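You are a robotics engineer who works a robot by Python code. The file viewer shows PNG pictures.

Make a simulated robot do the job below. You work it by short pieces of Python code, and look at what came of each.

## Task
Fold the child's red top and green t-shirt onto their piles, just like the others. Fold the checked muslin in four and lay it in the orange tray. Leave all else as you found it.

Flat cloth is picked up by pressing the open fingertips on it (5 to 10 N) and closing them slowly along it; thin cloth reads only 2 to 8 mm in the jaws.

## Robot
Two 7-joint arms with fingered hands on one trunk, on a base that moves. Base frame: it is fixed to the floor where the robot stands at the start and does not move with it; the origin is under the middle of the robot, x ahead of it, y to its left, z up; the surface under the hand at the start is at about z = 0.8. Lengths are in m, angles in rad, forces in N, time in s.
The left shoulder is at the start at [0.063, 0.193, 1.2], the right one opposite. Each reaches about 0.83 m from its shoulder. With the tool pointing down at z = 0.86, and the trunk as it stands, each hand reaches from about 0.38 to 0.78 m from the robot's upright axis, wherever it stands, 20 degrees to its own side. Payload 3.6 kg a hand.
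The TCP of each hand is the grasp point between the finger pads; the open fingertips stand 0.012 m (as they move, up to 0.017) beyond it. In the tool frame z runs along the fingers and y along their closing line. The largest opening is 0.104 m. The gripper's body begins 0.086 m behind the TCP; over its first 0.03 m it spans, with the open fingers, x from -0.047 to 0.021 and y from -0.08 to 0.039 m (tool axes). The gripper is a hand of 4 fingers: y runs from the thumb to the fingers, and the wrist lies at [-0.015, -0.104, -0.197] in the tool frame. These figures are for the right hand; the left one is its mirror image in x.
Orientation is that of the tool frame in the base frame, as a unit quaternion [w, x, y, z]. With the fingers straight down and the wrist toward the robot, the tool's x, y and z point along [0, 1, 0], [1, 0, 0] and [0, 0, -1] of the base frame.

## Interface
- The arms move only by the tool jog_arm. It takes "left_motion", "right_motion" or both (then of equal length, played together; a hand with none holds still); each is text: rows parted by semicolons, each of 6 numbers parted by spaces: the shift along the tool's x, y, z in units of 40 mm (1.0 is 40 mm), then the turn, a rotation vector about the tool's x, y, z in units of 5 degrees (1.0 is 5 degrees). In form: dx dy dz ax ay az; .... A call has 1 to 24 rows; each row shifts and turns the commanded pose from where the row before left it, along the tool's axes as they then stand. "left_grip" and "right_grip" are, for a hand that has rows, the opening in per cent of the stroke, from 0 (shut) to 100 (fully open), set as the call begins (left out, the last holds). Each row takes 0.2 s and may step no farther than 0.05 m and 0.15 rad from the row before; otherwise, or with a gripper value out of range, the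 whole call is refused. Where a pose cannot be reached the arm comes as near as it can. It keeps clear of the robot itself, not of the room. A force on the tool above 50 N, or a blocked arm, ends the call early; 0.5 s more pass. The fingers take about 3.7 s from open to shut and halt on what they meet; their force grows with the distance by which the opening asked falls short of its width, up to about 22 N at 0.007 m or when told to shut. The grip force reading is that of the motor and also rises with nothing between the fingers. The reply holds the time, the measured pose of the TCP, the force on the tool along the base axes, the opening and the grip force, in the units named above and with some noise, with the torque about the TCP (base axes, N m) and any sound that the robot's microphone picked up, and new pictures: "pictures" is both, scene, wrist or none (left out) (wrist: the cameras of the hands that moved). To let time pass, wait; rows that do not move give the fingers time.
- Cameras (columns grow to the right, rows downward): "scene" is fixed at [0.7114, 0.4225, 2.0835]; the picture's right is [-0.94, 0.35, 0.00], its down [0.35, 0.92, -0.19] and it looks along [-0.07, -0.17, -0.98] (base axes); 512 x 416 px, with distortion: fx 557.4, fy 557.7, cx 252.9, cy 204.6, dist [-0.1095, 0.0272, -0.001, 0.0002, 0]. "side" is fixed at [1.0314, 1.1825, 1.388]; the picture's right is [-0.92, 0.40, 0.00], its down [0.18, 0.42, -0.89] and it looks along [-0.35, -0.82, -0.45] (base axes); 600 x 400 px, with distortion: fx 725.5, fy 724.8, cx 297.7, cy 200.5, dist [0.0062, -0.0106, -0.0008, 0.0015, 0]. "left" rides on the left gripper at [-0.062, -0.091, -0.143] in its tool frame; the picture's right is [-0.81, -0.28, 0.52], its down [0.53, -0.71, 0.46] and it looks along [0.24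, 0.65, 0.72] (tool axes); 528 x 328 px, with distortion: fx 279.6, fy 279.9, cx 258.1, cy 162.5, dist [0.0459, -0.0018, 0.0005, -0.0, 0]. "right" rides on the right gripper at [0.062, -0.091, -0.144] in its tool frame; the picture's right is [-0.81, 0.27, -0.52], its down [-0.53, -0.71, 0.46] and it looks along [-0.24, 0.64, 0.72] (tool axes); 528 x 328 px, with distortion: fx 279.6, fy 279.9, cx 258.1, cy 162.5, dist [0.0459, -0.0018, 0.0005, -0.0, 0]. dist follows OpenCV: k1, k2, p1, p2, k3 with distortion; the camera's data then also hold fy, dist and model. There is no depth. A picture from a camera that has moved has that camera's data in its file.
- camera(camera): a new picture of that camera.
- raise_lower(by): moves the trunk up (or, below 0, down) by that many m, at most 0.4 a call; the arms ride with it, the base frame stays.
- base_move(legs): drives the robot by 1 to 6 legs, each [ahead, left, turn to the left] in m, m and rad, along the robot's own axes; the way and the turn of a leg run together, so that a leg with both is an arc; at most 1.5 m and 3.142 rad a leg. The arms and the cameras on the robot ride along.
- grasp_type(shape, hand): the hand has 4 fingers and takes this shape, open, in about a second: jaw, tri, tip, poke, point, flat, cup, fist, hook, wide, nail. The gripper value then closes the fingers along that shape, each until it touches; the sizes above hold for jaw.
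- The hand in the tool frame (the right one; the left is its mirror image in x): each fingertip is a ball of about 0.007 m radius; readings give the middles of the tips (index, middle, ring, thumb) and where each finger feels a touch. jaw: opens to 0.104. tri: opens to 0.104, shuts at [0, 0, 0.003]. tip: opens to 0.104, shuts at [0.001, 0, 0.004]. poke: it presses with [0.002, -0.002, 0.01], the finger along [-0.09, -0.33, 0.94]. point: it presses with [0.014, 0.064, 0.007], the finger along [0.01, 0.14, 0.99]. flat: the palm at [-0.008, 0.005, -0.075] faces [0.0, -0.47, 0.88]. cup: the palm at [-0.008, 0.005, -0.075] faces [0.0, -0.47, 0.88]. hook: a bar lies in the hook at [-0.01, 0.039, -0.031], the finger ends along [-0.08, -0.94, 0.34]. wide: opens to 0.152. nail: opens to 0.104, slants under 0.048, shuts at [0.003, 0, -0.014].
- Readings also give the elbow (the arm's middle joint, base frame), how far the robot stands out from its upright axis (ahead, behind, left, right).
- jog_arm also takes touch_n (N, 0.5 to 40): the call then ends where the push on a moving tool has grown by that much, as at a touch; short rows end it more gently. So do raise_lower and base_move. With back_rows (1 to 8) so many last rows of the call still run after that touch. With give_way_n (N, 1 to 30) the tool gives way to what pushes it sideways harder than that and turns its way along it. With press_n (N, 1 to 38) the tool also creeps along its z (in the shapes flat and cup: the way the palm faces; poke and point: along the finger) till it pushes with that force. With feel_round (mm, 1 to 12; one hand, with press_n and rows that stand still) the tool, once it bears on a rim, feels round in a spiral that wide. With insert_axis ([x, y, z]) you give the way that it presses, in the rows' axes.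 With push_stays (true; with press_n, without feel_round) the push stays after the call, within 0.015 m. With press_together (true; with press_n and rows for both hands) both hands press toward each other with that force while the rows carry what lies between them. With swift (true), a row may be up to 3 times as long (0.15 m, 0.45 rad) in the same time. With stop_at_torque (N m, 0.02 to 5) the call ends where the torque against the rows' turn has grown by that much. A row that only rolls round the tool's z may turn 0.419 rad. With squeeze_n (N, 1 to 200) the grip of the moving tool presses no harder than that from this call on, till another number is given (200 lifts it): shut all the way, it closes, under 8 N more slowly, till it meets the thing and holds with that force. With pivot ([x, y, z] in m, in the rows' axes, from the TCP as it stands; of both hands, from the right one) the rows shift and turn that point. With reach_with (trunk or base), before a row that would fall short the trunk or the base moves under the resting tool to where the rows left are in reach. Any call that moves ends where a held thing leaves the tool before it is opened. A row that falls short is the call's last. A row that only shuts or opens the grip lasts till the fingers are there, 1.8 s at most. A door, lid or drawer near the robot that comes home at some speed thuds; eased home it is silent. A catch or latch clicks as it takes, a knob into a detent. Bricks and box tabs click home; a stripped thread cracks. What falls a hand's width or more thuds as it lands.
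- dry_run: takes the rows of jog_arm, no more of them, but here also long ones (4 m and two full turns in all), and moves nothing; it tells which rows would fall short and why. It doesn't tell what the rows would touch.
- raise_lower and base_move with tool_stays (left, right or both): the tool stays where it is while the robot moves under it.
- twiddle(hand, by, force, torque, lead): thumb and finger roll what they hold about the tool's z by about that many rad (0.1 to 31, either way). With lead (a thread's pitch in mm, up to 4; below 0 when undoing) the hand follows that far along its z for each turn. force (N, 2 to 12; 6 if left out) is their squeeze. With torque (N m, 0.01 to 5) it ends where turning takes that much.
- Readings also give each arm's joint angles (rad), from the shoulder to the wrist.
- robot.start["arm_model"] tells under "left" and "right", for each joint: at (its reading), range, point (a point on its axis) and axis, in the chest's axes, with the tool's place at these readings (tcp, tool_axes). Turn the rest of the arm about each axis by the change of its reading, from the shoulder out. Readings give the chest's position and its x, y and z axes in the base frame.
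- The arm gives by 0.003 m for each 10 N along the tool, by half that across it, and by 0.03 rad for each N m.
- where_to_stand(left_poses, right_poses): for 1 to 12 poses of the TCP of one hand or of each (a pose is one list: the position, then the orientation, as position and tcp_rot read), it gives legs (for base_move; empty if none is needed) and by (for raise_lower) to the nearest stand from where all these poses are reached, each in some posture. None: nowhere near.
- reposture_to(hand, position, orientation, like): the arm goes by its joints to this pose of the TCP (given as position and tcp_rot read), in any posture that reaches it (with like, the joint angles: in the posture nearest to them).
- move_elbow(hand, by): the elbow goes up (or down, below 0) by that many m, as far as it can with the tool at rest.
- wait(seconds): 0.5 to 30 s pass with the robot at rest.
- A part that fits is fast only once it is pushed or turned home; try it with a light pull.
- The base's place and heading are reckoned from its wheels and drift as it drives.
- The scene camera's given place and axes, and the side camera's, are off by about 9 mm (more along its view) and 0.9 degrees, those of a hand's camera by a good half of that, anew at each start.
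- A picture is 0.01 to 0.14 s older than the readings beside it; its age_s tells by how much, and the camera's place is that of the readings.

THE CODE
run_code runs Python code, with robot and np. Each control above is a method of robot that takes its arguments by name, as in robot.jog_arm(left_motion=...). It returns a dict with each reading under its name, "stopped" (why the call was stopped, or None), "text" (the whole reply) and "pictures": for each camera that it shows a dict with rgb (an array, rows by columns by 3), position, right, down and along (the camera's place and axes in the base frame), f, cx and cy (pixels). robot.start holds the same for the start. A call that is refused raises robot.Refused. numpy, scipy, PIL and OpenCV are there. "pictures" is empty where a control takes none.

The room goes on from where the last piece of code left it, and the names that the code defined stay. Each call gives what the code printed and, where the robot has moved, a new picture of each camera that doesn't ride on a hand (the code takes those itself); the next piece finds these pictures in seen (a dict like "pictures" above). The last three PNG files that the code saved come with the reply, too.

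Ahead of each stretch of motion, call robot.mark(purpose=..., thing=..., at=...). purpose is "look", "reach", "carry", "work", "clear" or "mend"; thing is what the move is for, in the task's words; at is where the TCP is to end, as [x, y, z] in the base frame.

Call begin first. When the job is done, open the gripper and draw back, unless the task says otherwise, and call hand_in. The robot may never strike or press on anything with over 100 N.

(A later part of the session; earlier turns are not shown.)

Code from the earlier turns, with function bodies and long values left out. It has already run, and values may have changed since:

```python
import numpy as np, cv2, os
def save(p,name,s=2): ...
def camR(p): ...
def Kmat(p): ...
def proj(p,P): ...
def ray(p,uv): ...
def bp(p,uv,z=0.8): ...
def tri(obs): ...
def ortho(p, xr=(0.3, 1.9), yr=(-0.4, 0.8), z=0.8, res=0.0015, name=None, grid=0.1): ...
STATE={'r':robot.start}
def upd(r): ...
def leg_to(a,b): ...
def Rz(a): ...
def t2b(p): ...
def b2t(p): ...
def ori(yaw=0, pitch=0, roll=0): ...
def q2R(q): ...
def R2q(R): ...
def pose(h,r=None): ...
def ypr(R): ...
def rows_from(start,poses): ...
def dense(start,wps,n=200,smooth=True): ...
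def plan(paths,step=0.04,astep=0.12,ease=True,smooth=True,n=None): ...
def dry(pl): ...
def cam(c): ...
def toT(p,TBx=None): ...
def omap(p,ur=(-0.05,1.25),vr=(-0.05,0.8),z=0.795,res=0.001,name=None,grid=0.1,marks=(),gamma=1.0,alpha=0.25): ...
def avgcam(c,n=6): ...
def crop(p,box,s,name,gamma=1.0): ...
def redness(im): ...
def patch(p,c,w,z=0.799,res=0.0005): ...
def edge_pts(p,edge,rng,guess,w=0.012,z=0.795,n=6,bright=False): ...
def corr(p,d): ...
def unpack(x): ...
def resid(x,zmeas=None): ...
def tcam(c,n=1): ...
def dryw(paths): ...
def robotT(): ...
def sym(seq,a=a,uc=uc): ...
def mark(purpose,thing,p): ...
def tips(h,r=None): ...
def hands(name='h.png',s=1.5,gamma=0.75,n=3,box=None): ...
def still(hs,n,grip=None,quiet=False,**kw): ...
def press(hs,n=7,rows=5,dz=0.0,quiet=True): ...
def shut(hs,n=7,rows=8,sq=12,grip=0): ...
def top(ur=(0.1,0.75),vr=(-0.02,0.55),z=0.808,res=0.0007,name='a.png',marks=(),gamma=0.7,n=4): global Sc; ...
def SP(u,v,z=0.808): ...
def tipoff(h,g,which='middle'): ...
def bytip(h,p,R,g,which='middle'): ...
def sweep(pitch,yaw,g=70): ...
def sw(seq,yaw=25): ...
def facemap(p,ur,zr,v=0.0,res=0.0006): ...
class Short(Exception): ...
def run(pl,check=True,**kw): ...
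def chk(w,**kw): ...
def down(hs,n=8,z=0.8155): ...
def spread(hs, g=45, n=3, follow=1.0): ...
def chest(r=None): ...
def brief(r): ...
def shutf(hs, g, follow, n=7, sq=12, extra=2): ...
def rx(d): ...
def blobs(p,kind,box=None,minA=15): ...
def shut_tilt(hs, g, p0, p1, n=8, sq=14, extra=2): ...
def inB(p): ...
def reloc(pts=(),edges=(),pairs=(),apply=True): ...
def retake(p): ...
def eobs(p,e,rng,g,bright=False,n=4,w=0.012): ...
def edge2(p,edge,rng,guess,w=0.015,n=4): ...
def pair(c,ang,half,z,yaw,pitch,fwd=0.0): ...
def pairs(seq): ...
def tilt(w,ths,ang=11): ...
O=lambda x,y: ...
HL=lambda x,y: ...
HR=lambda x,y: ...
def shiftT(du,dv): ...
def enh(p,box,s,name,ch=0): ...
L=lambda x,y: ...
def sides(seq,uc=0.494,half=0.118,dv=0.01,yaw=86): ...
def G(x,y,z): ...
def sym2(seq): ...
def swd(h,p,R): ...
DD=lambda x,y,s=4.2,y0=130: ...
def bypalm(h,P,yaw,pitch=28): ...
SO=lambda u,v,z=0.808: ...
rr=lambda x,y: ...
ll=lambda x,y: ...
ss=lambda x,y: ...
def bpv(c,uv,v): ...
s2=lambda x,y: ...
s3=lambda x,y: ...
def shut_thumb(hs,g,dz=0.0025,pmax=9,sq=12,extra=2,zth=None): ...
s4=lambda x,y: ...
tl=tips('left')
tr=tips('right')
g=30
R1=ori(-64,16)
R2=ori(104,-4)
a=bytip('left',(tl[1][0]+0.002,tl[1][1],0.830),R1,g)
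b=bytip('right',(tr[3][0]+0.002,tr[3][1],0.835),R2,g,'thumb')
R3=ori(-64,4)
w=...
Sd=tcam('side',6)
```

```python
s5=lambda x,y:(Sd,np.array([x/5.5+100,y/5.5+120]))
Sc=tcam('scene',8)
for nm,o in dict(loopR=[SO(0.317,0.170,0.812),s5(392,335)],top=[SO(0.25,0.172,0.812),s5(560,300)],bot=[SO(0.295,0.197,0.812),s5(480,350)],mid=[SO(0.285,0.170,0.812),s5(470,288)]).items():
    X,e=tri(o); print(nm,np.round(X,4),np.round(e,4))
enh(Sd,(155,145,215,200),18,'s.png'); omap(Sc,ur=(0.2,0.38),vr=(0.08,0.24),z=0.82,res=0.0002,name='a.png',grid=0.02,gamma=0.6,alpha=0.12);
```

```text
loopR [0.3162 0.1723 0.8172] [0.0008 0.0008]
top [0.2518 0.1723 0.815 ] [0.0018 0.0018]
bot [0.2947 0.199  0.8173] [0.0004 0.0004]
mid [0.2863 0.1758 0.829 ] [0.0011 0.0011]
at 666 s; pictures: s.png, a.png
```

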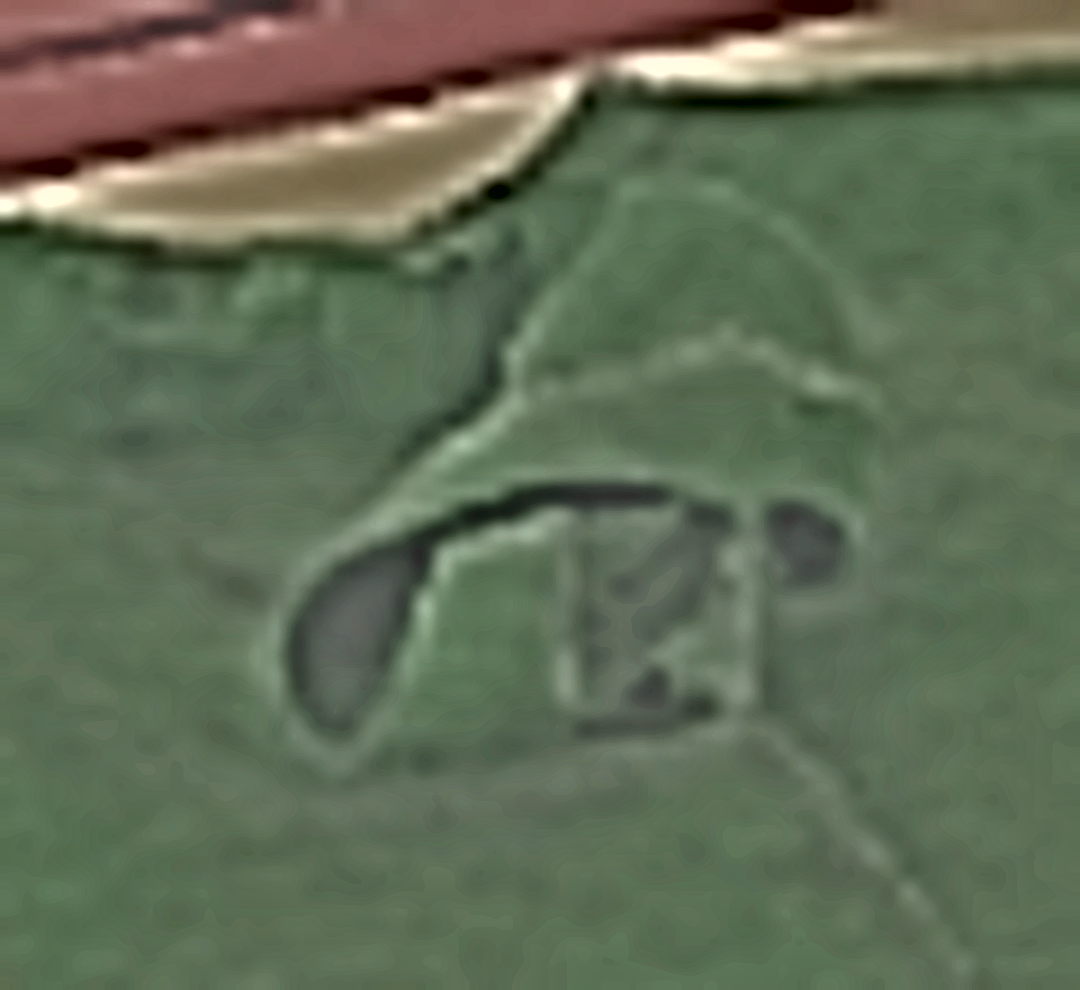

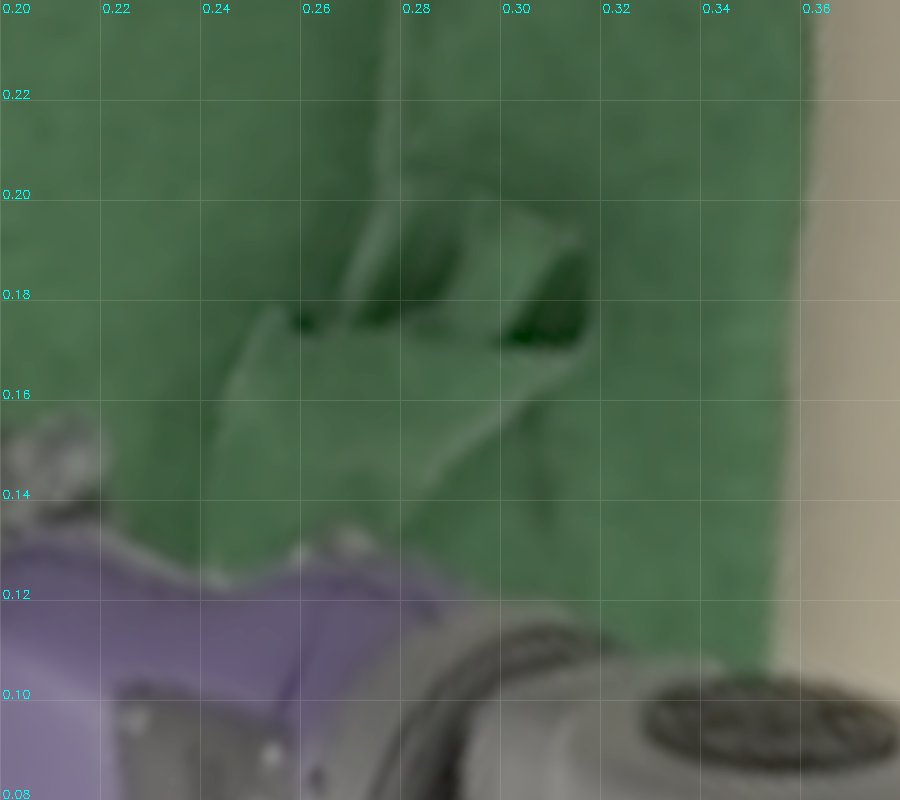

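```python
g=30; R=ori(92,7); p,_=bytip('right',(0.331,0.175,0.8170),R,g,'thumb')
w={'right':[((p[0]-0.008,p[1],0.868),ori(93,4)),((p[0],p[1],0.845),R),(p,R)]}
print(chk(w),p)
mark('work','green t-shirt',(0.225,0.168,0.828))
run(plan(w,step=0.025),quiet=True,hold=1); print(np.round(tips('right'),3),STATE['r']['right_contact_force'])
pl=plan({'right':[(p+np.array([-0.008,0,-0.001]),ori(92,7))]},n=6,ease=False)
run(pl,grip={'right':0},squeeze_n=10,hold=3)
Lc,Rc=hands('h.png')
```

```text
every row is in reach [0.3085 0.1742 0.8228]
[[0.286 0.167 0.823]
 [0.285 0.184 0.822]
 [0.285 0.201 0.826]
 [0.332 0.175 0.817]] [0.0, 0.8, 0.1]
t=669.7 stopped=None
  left: p=[0.2525 0.4194 0.8971] ypr=[-63.9   4.1  -0.1] F=[ 0.1 -0.   0.1] open=0.0327 grip=0.1
  right: p=[0.3004 0.1741 0.8221] ypr=[91.9  7.  -0.2] F=[0.1 0.8 0.4] open=0.0 grip=8.9 
  right joints allow a turn about the tool's z of: [1.745, -3.142]
  elbows [0.013 0.122 1.052] [0.683 0.064 0.954] trunk [-0.37, 0.166]
at 670 s; pictures: scene, side, h.png
```

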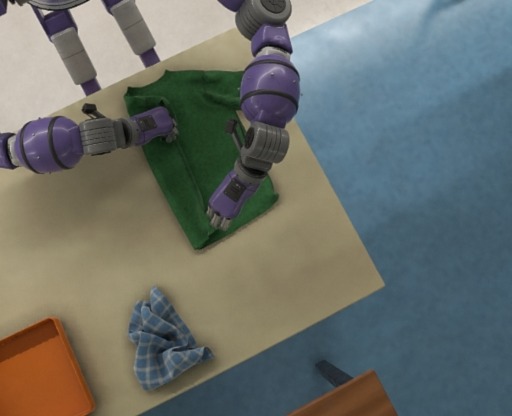

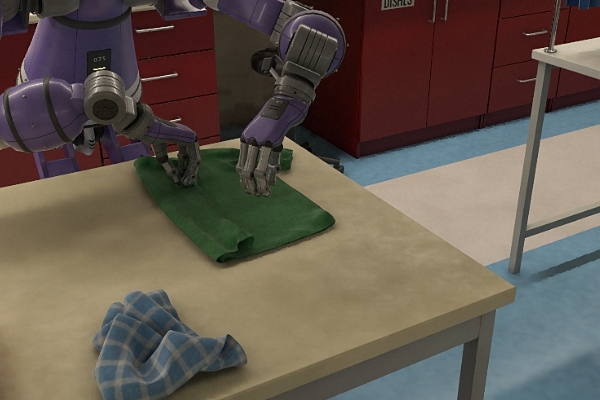

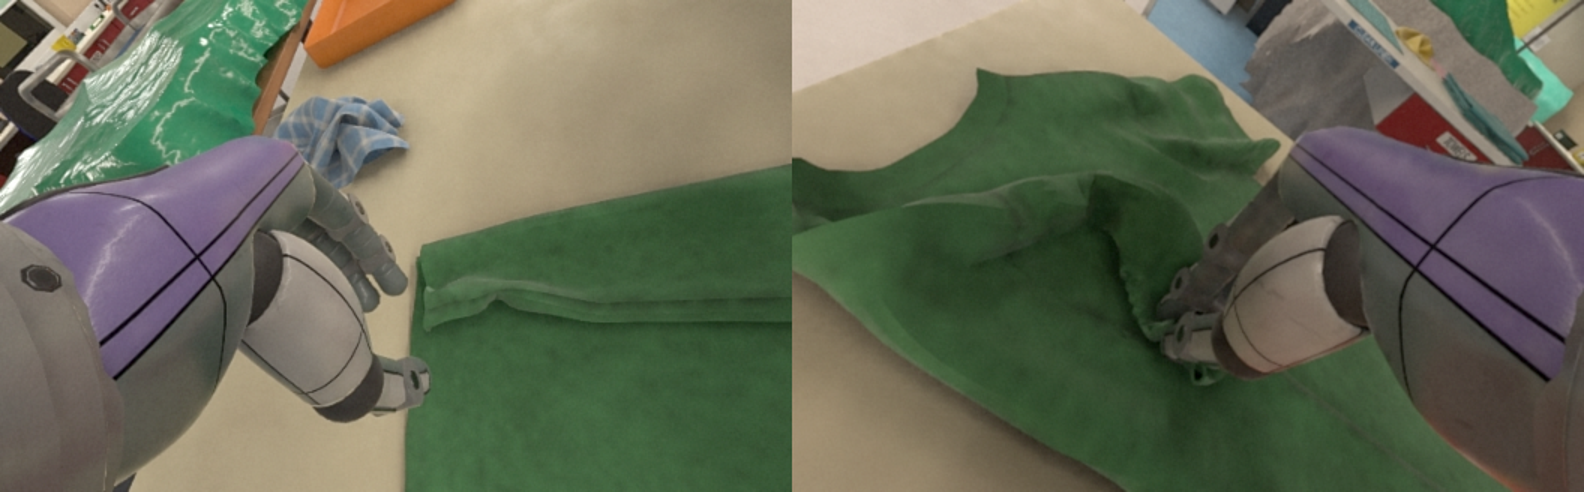

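```python
w={'right':[((0.292,0.168,0.845),ori(94,2)),((0.262,0.152,0.858),ori(97,-6)),((0.236,0.138,0.845),ori(100,-12)),((0.227,0.134,0.829),ori(102,-15))],
   'left':[((0.22,0.41,0.91),ori(-63,4)),((0.16,0.385,0.92),ori(-62,4)),((0.10,0.35,0.92),ori(-60,4)),((0.06,0.31,0.92),ori(-58,4))]}
print(chk(w))
run(plan(w,step=0.035))
Lc,Rc=hands('h.png'); top(ur=(0,0.5),vr=(0,0.5),z=0.812,res=0.0005,name='a.png')
Sd=tcam('side',6); enh(Sd,(100,120,350,280),5.5,'s.png')
```

```text
every row is in reach
t=671.7 stopped=None
  left: p=[0.0594 0.3096 0.9205] ypr=[-58.1   3.9   0.4] F=[-0.1 -0.1  0. ] open=0.0327 grip=0.2
  right: p=[0.227  0.1336 0.8284] ypr=[102.1 -15.2   0.1] F=[0.3 0.7 0.3] open=0.0 grip=10.4 
  left joints allow a turn about the tool's z of: [2.443, -3.316] | right joints allow a turn about the tool's z of: [1.396, -2.094]
  elbows [-0.132 -0.015  1.07 ] [0.552 0.133 0.981] trunk [-0.37, 0.166]
at 672 s; pictures: scene, side, h.png, a.png, s.png
```

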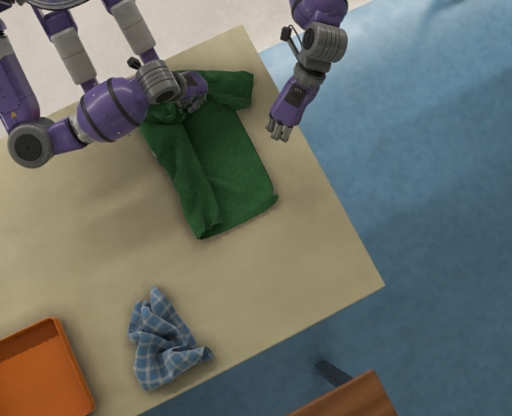

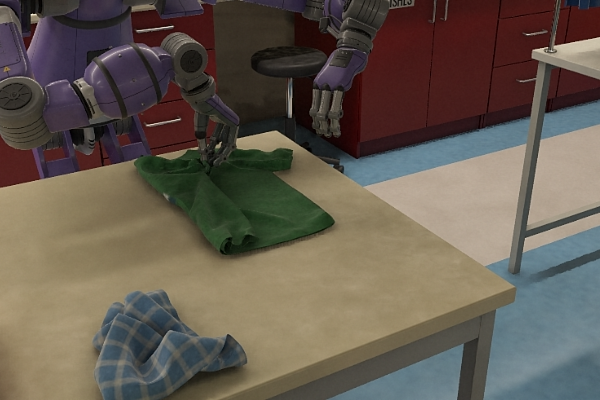

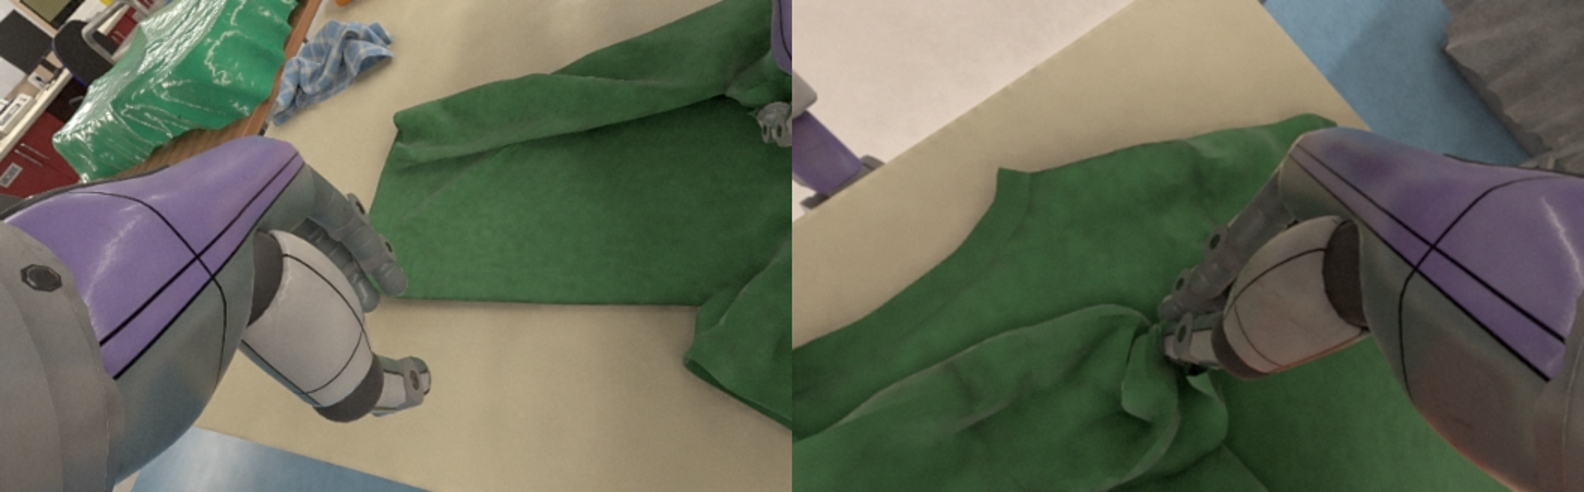

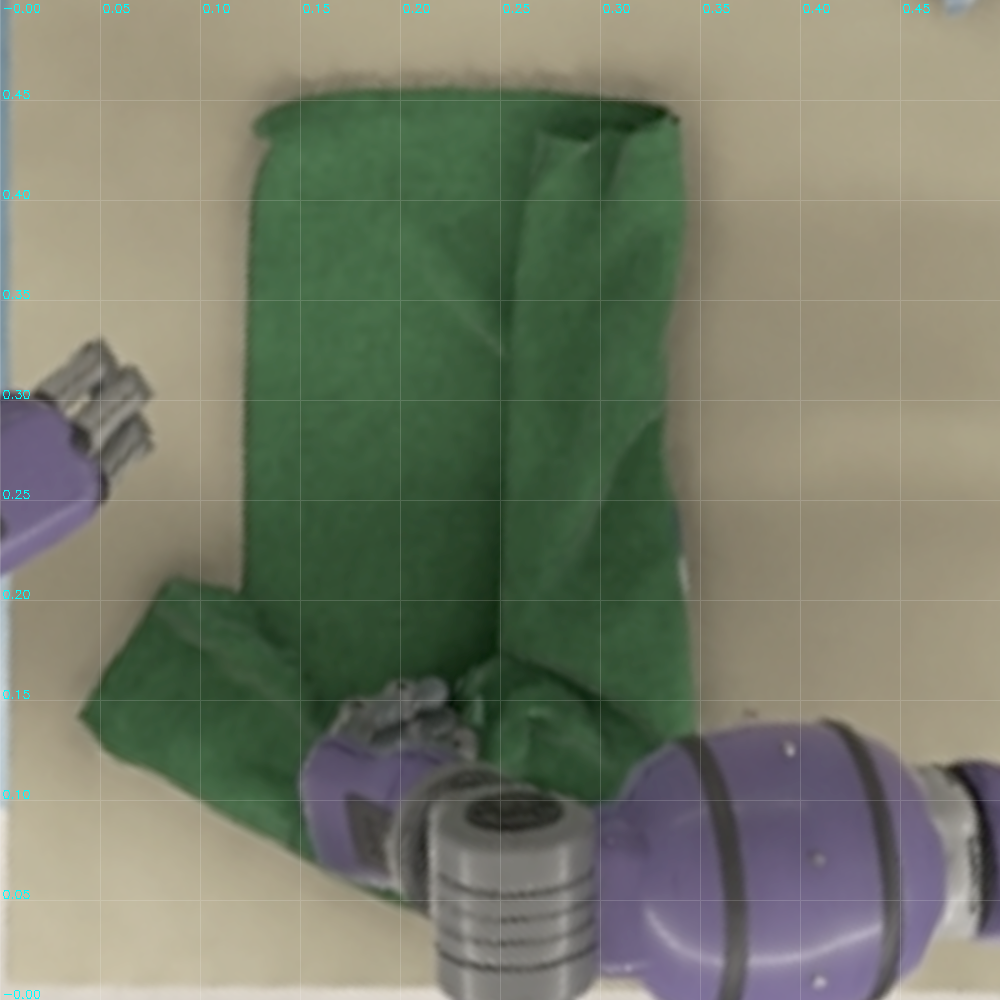

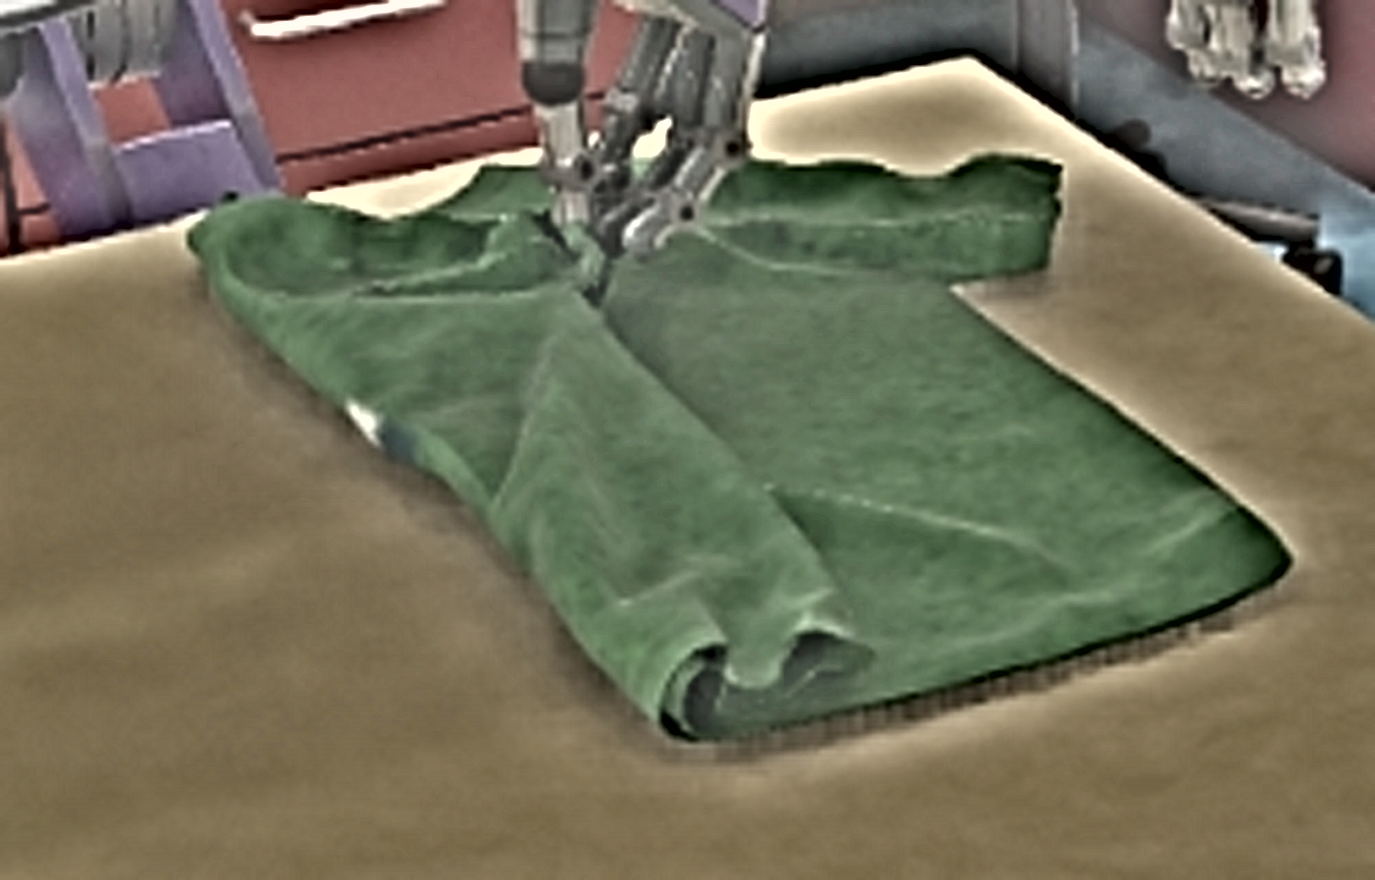

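```python
for nm,o in dict(corner=[SO(0.269,0.432,0.812),s5(870,655),HL(392,162)],ctop=[SO(0.272,0.43,0.812),s5(815,625)],fold=[SO(0.339,0.44,0.812),s5(662,705)],edge=[SO(0.256,0.33,0.812),s5(770,488)]).items():
    X,e=tri(o); print(nm,np.round(X,4),np.round(e,4))
enh(Lc,(230,30,420,160),6,'l.png'); enh(Sd,(200,215,280,265),14,'s.png'); enh(Rc,(150,160,330,328),6,'r.png')
```

```text
corner [0.2702 0.4352 0.813 ] [0.0032 0.0038 0.0031]
ctop [0.2769 0.4284 0.8177] [0.0054 0.0054]
fold [0.3385 0.4407 0.8152] [0.0005 0.0005]
edge [0.2537 0.3317 0.8138] [0.0027 0.0027]
at 672 s; pictures: l.png, s.png, r.png
```

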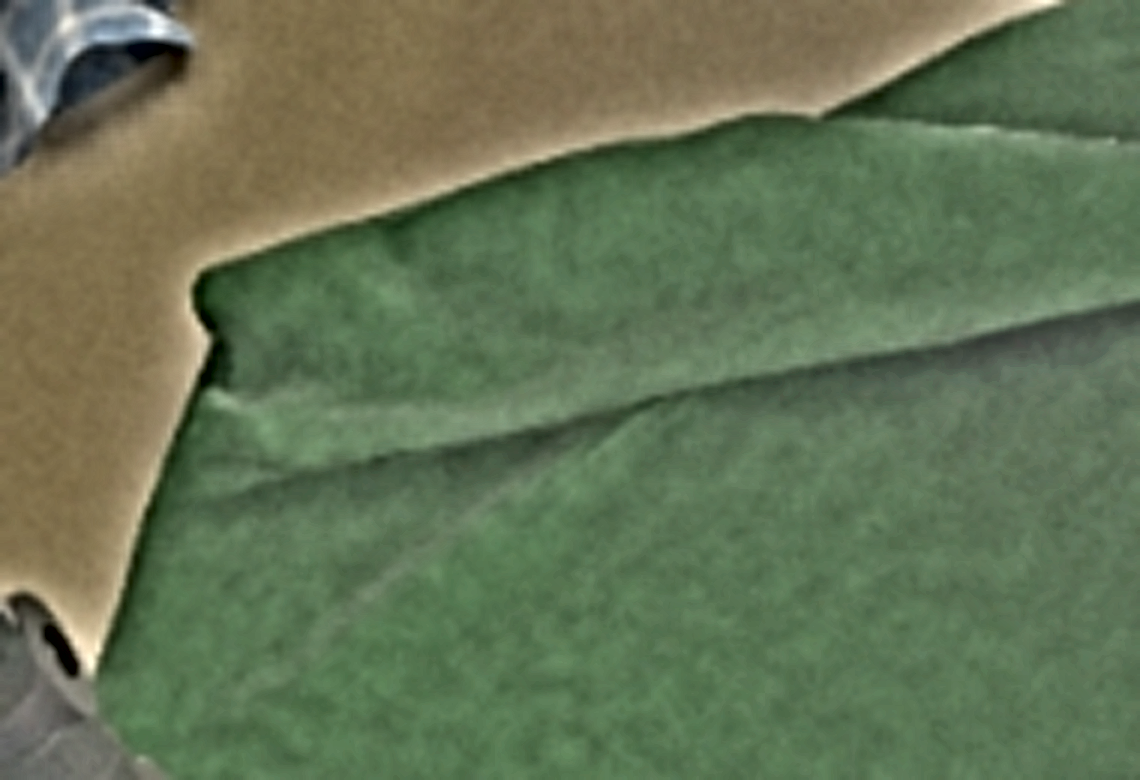

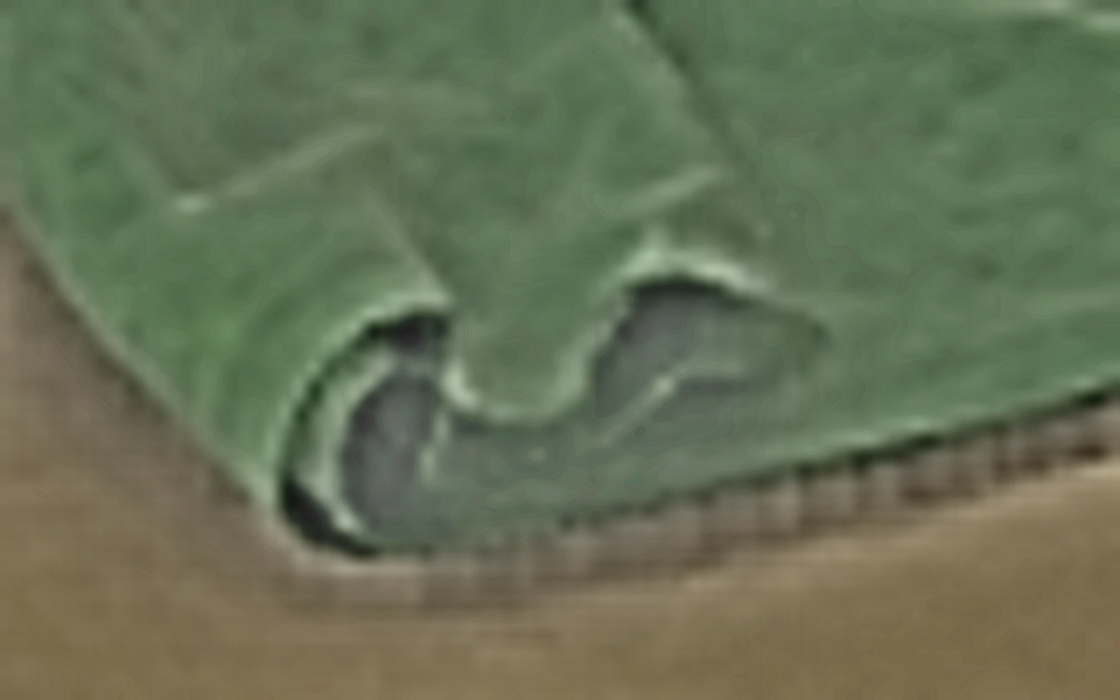

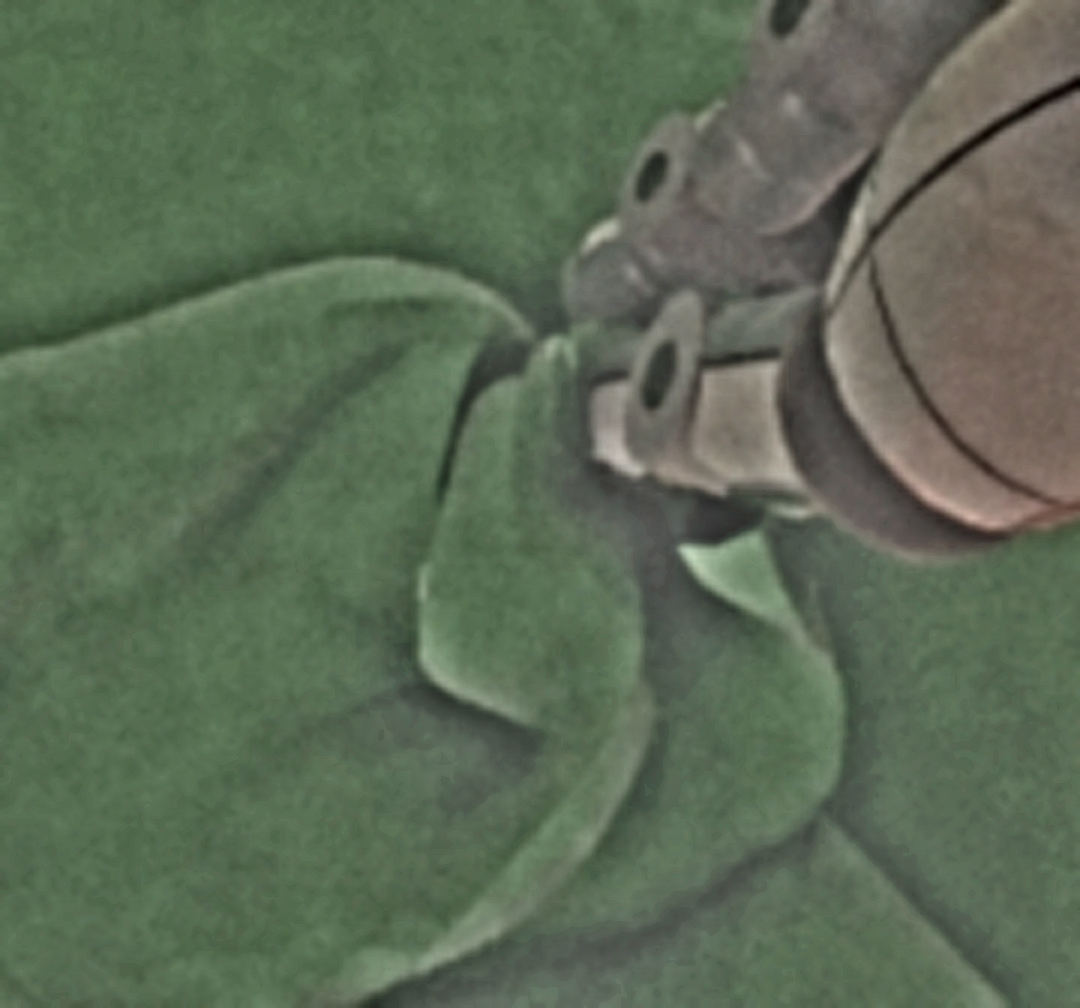

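```python
g=38; R=ori(-62,0); p,_=bytip('left',(0.246,0.388,0.8140),R,g,'thumb'); print(p)
w={'left':[((0.18,0.365,0.895),ori(-60,2)),((p[0]-0.008,p[1]-0.003,0.855),R),((p[0],p[1],0.832),R),(p,R)],
   'right':[((0.235,0.145,0.836),ori(100,-12)),((0.243,0.158,0.84),ori(99,-9)),((0.248,0.165,0.84),ori(98,-8)),((0.25,0.168,0.84),ori(98,-8))]}
print(chk(w))
mark('mend','green t-shirt',p)
run(plan(w,step=0.03),grip={'left':g},hold=1); print(np.round(tips('left'),4))
Lc,Rc=hands('h.png')
```

```text
[0.2701 0.4008 0.817 ]
every row is in reach
t=674.4 stopped=None
  left: p=[0.2705 0.4015 0.8171] ypr=[-61.8  -0.   -0.3] F=[ 0.1 -0.1  0.2] open=0.0397 grip=0.0
  right: p=[0.25   0.1684 0.8404] ypr=[97.9 -7.9  0.2] F=[-0.   0.8  0. ] open=0.0 grip=9.9 
  left joints allow a turn about the tool's z of: [0.698, -1.396] | right joints allow a turn about the tool's z of: [2.793, -1.222]
  elbows [0.026 0.115 1.019] [0.595 0.124 0.979] trunk [-0.37, 0.166]
[[0.296  0.4082 0.8132]
 [0.2893 0.4237 0.8129]
 [0.2814 0.4396 0.8178]
 [0.2466 0.3885 0.8141]]
at 674 s; pictures: scene, side, h.png
```

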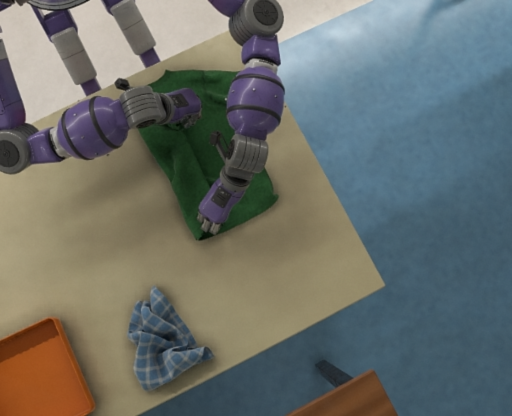

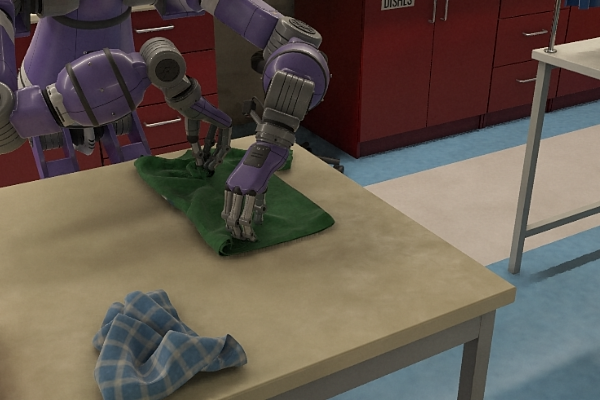

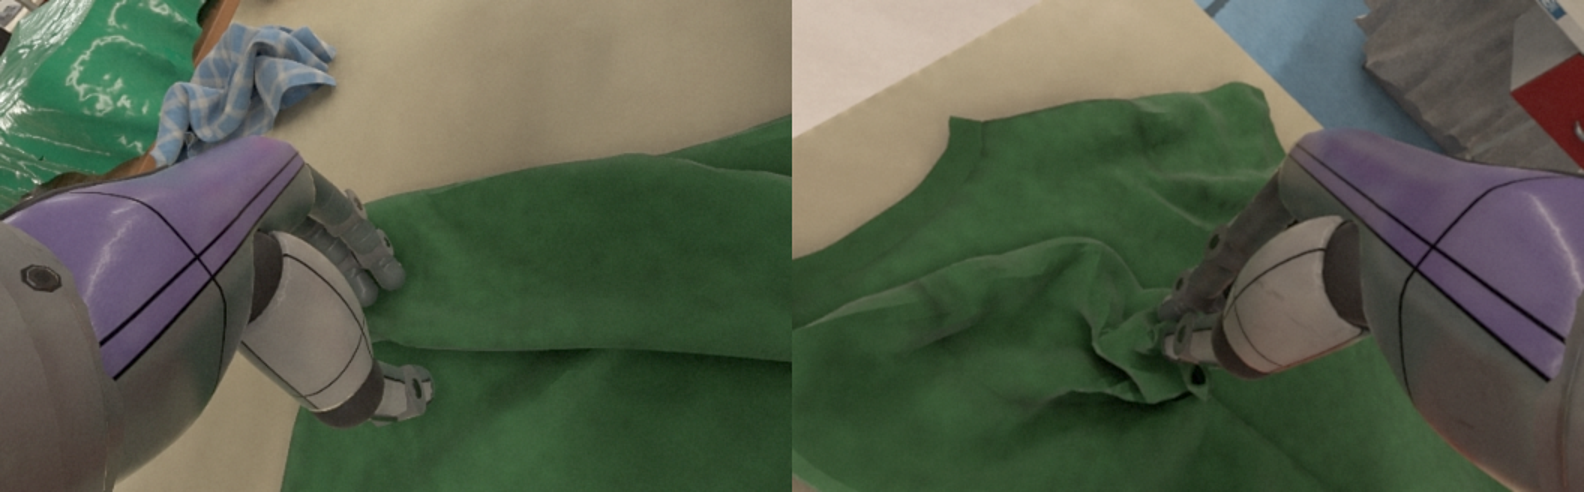

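```python
p,R=pose('left'); e=R.apply([0,1,0]); 
run(plan({'left':[(p+e*0.017+np.array([0,0,-0.0015]),R)]},n=7,ease=False),grip={'left':0},squeeze_n=12,hold=3)
p,R=pose('left'); q,Q=pose('right')
w={'left':[(p+np.array([0.003,0.002,0.018]),R),(p+np.array([0.022,0.008,0.04]),R)],'right':[(q+np.array([0.008,0.003,0.018]),ori(96,-6)),(q+np.array([0.035,0.008,0.05]),ori(92,-4))]}
run(plan(w,step=0.02))
Lc,Rc=hands('h.png'); Sd=tcam('side',6); enh(Sd,(100,120,350,280),5.5,'s.png')
```

```text
t=676.9 stopped=None
  left: p=[0.2848 0.4091 0.8159] ypr=[-61.8   0.   -0.1] F=[ 0.3 -0.1  1.2] open=0.0 grip=12.6
  right: p=[0.2499 0.1683 0.8404] ypr=[97.9 -7.9  0.2] F=[ 0.   0.9 -0.2] open=0.0 grip=10.3 
  left joints allow a turn about the tool's z of: [0.524, -1.222]
  elbows [0.042 0.122 1.02 ] [0.595 0.124 0.979] trunk [-0.37, 0.166]
t=678.4 stopped=None
  left: p=[0.3068 0.4175 0.855 ] ypr=[-61.8   0.   -0.1] F=[ 0.1 -0.1 -0.1] open=0.0 grip=11.3
  right: p=[0.2847 0.176  0.8903] ypr=[92.  -3.9 -0.1] F=[-0.1  0.4 -0.2] open=0.0 grip=10.1 
  left joints allow a turn about the tool's z of: [0.524, -1.745] | right joints allow a turn about the tool's z of: [2.793, -1.571]
  elbows [0.057 0.135 1.038] [0.636 0.119 0.993] trunk [-0.37, 0.166]
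at 678 s; pictures: scene, side, h.png, s.png
```

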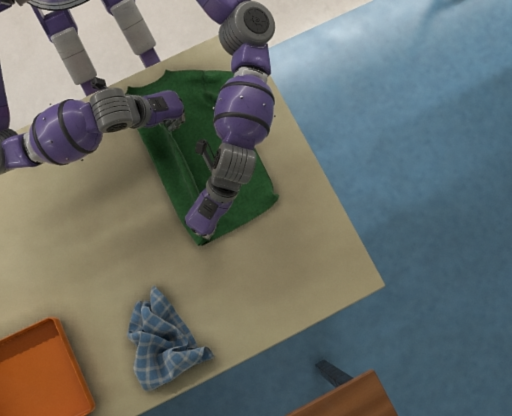

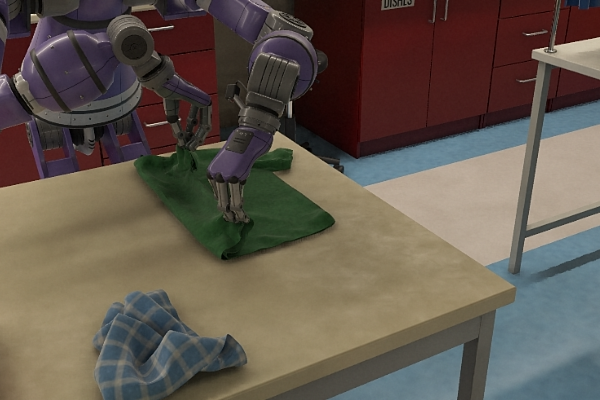

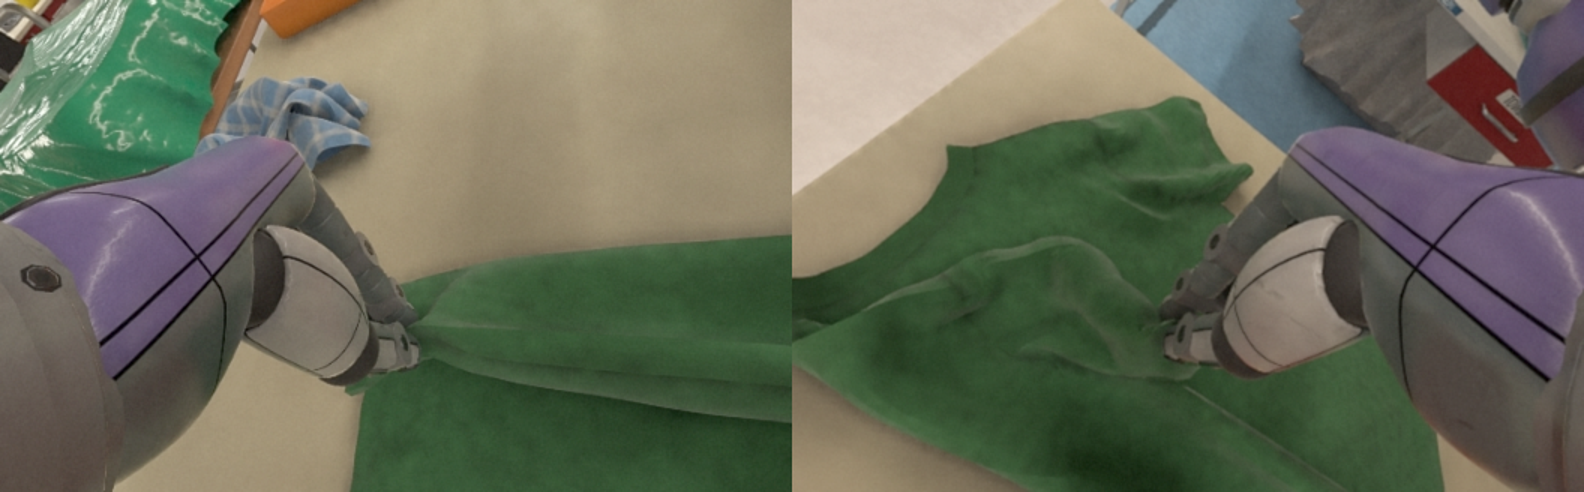

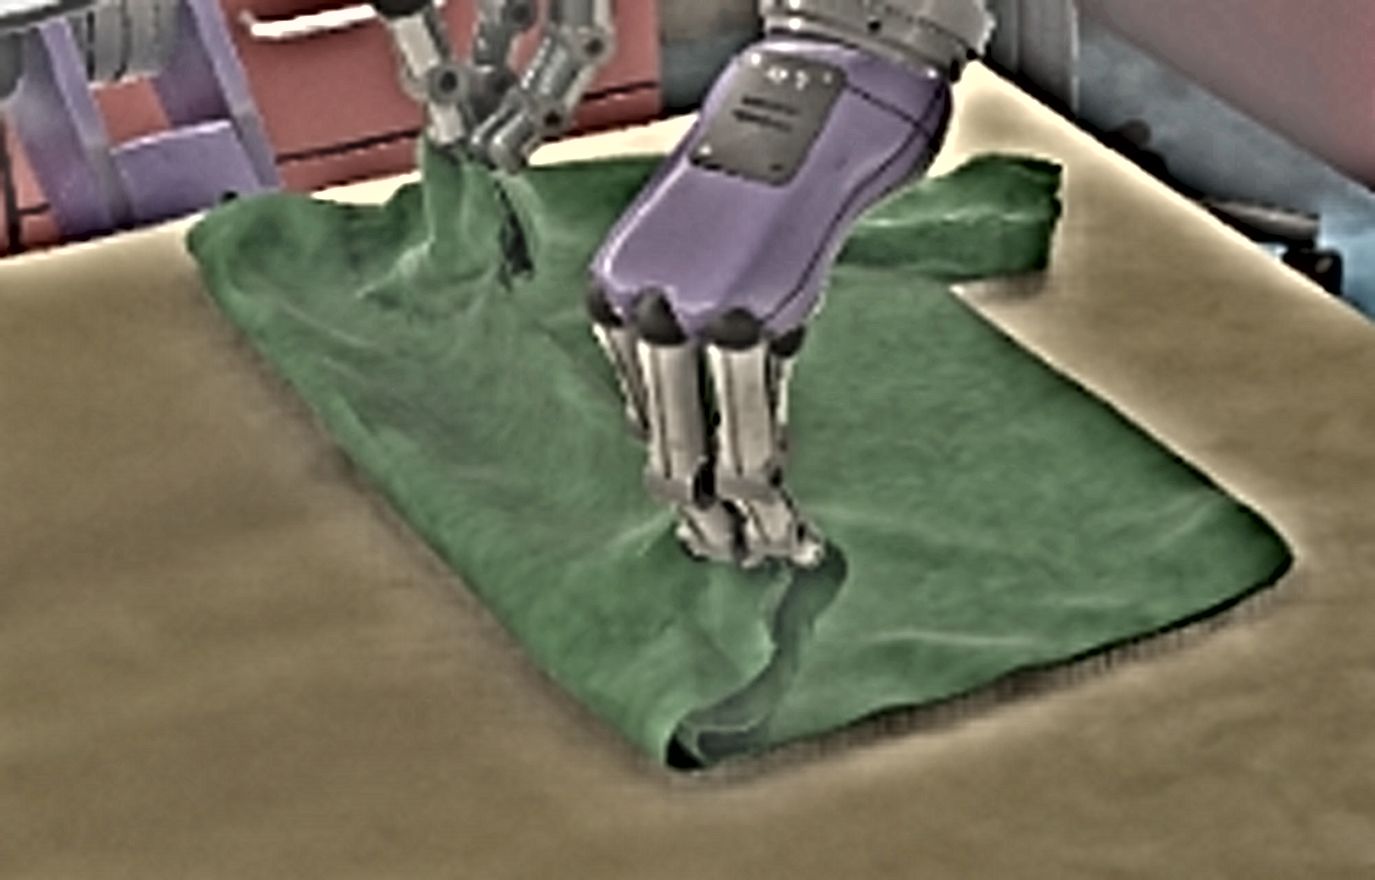

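```python
w={'left':[((0.345,0.43,0.865),ori(-58,0)),((0.385,0.44,0.852),ori(-55,0)),((0.403,0.444,0.832),ori(-54,0))],
   'right':[((0.365,0.172,0.92),ori(86,0)),((0.445,0.163,0.885),rx(-5)*ori(76,5)),((0.486,0.155,0.832),rx(-6)*ori(68,8))]}
print(chk(w),[[swd(h,*x) for x in w[h]] for h in w])
mark('mend','green t-shirt',w['right'][-1][0])
run(plan(w,step=0.028))
Lc,Rc=hands('h.png'); top(ur=(0,0.58),vr=(0,0.5),z=0.808,res=0.00055,name='a.png')
Sd=tcam('side',6); enh(Sd,(50,110,370,300),4.5,'s.png')
```

```text
every row is in reach [[0.554, 0.57, 0.581], [0.323, 0.311, 0.314]]
t=680.8 stopped=None
  left: p=[0.4033 0.4431 0.8322] ypr=[-53.9  -0.2  -0.2] F=[ 0.8 -2.2  0.1] open=0.0 grip=12.5
  right: p=[0.4865 0.1562 0.8309] ypr=[67.4  6.   5.4] F=[-0.6  3.  -0.1] open=0.0 grip=9.8 
  left joints allow a turn about the tool's z of: [0.175, -1.571] | right joints allow a turn about the tool's z of: [0.698, -3.316]
  elbows [0.159 0.149 1.047] [ 0.818 -0.063  1.048] trunk [-0.37, 0.166]
at 681 s; pictures: scene, side, h.png, a.png, s.png
```

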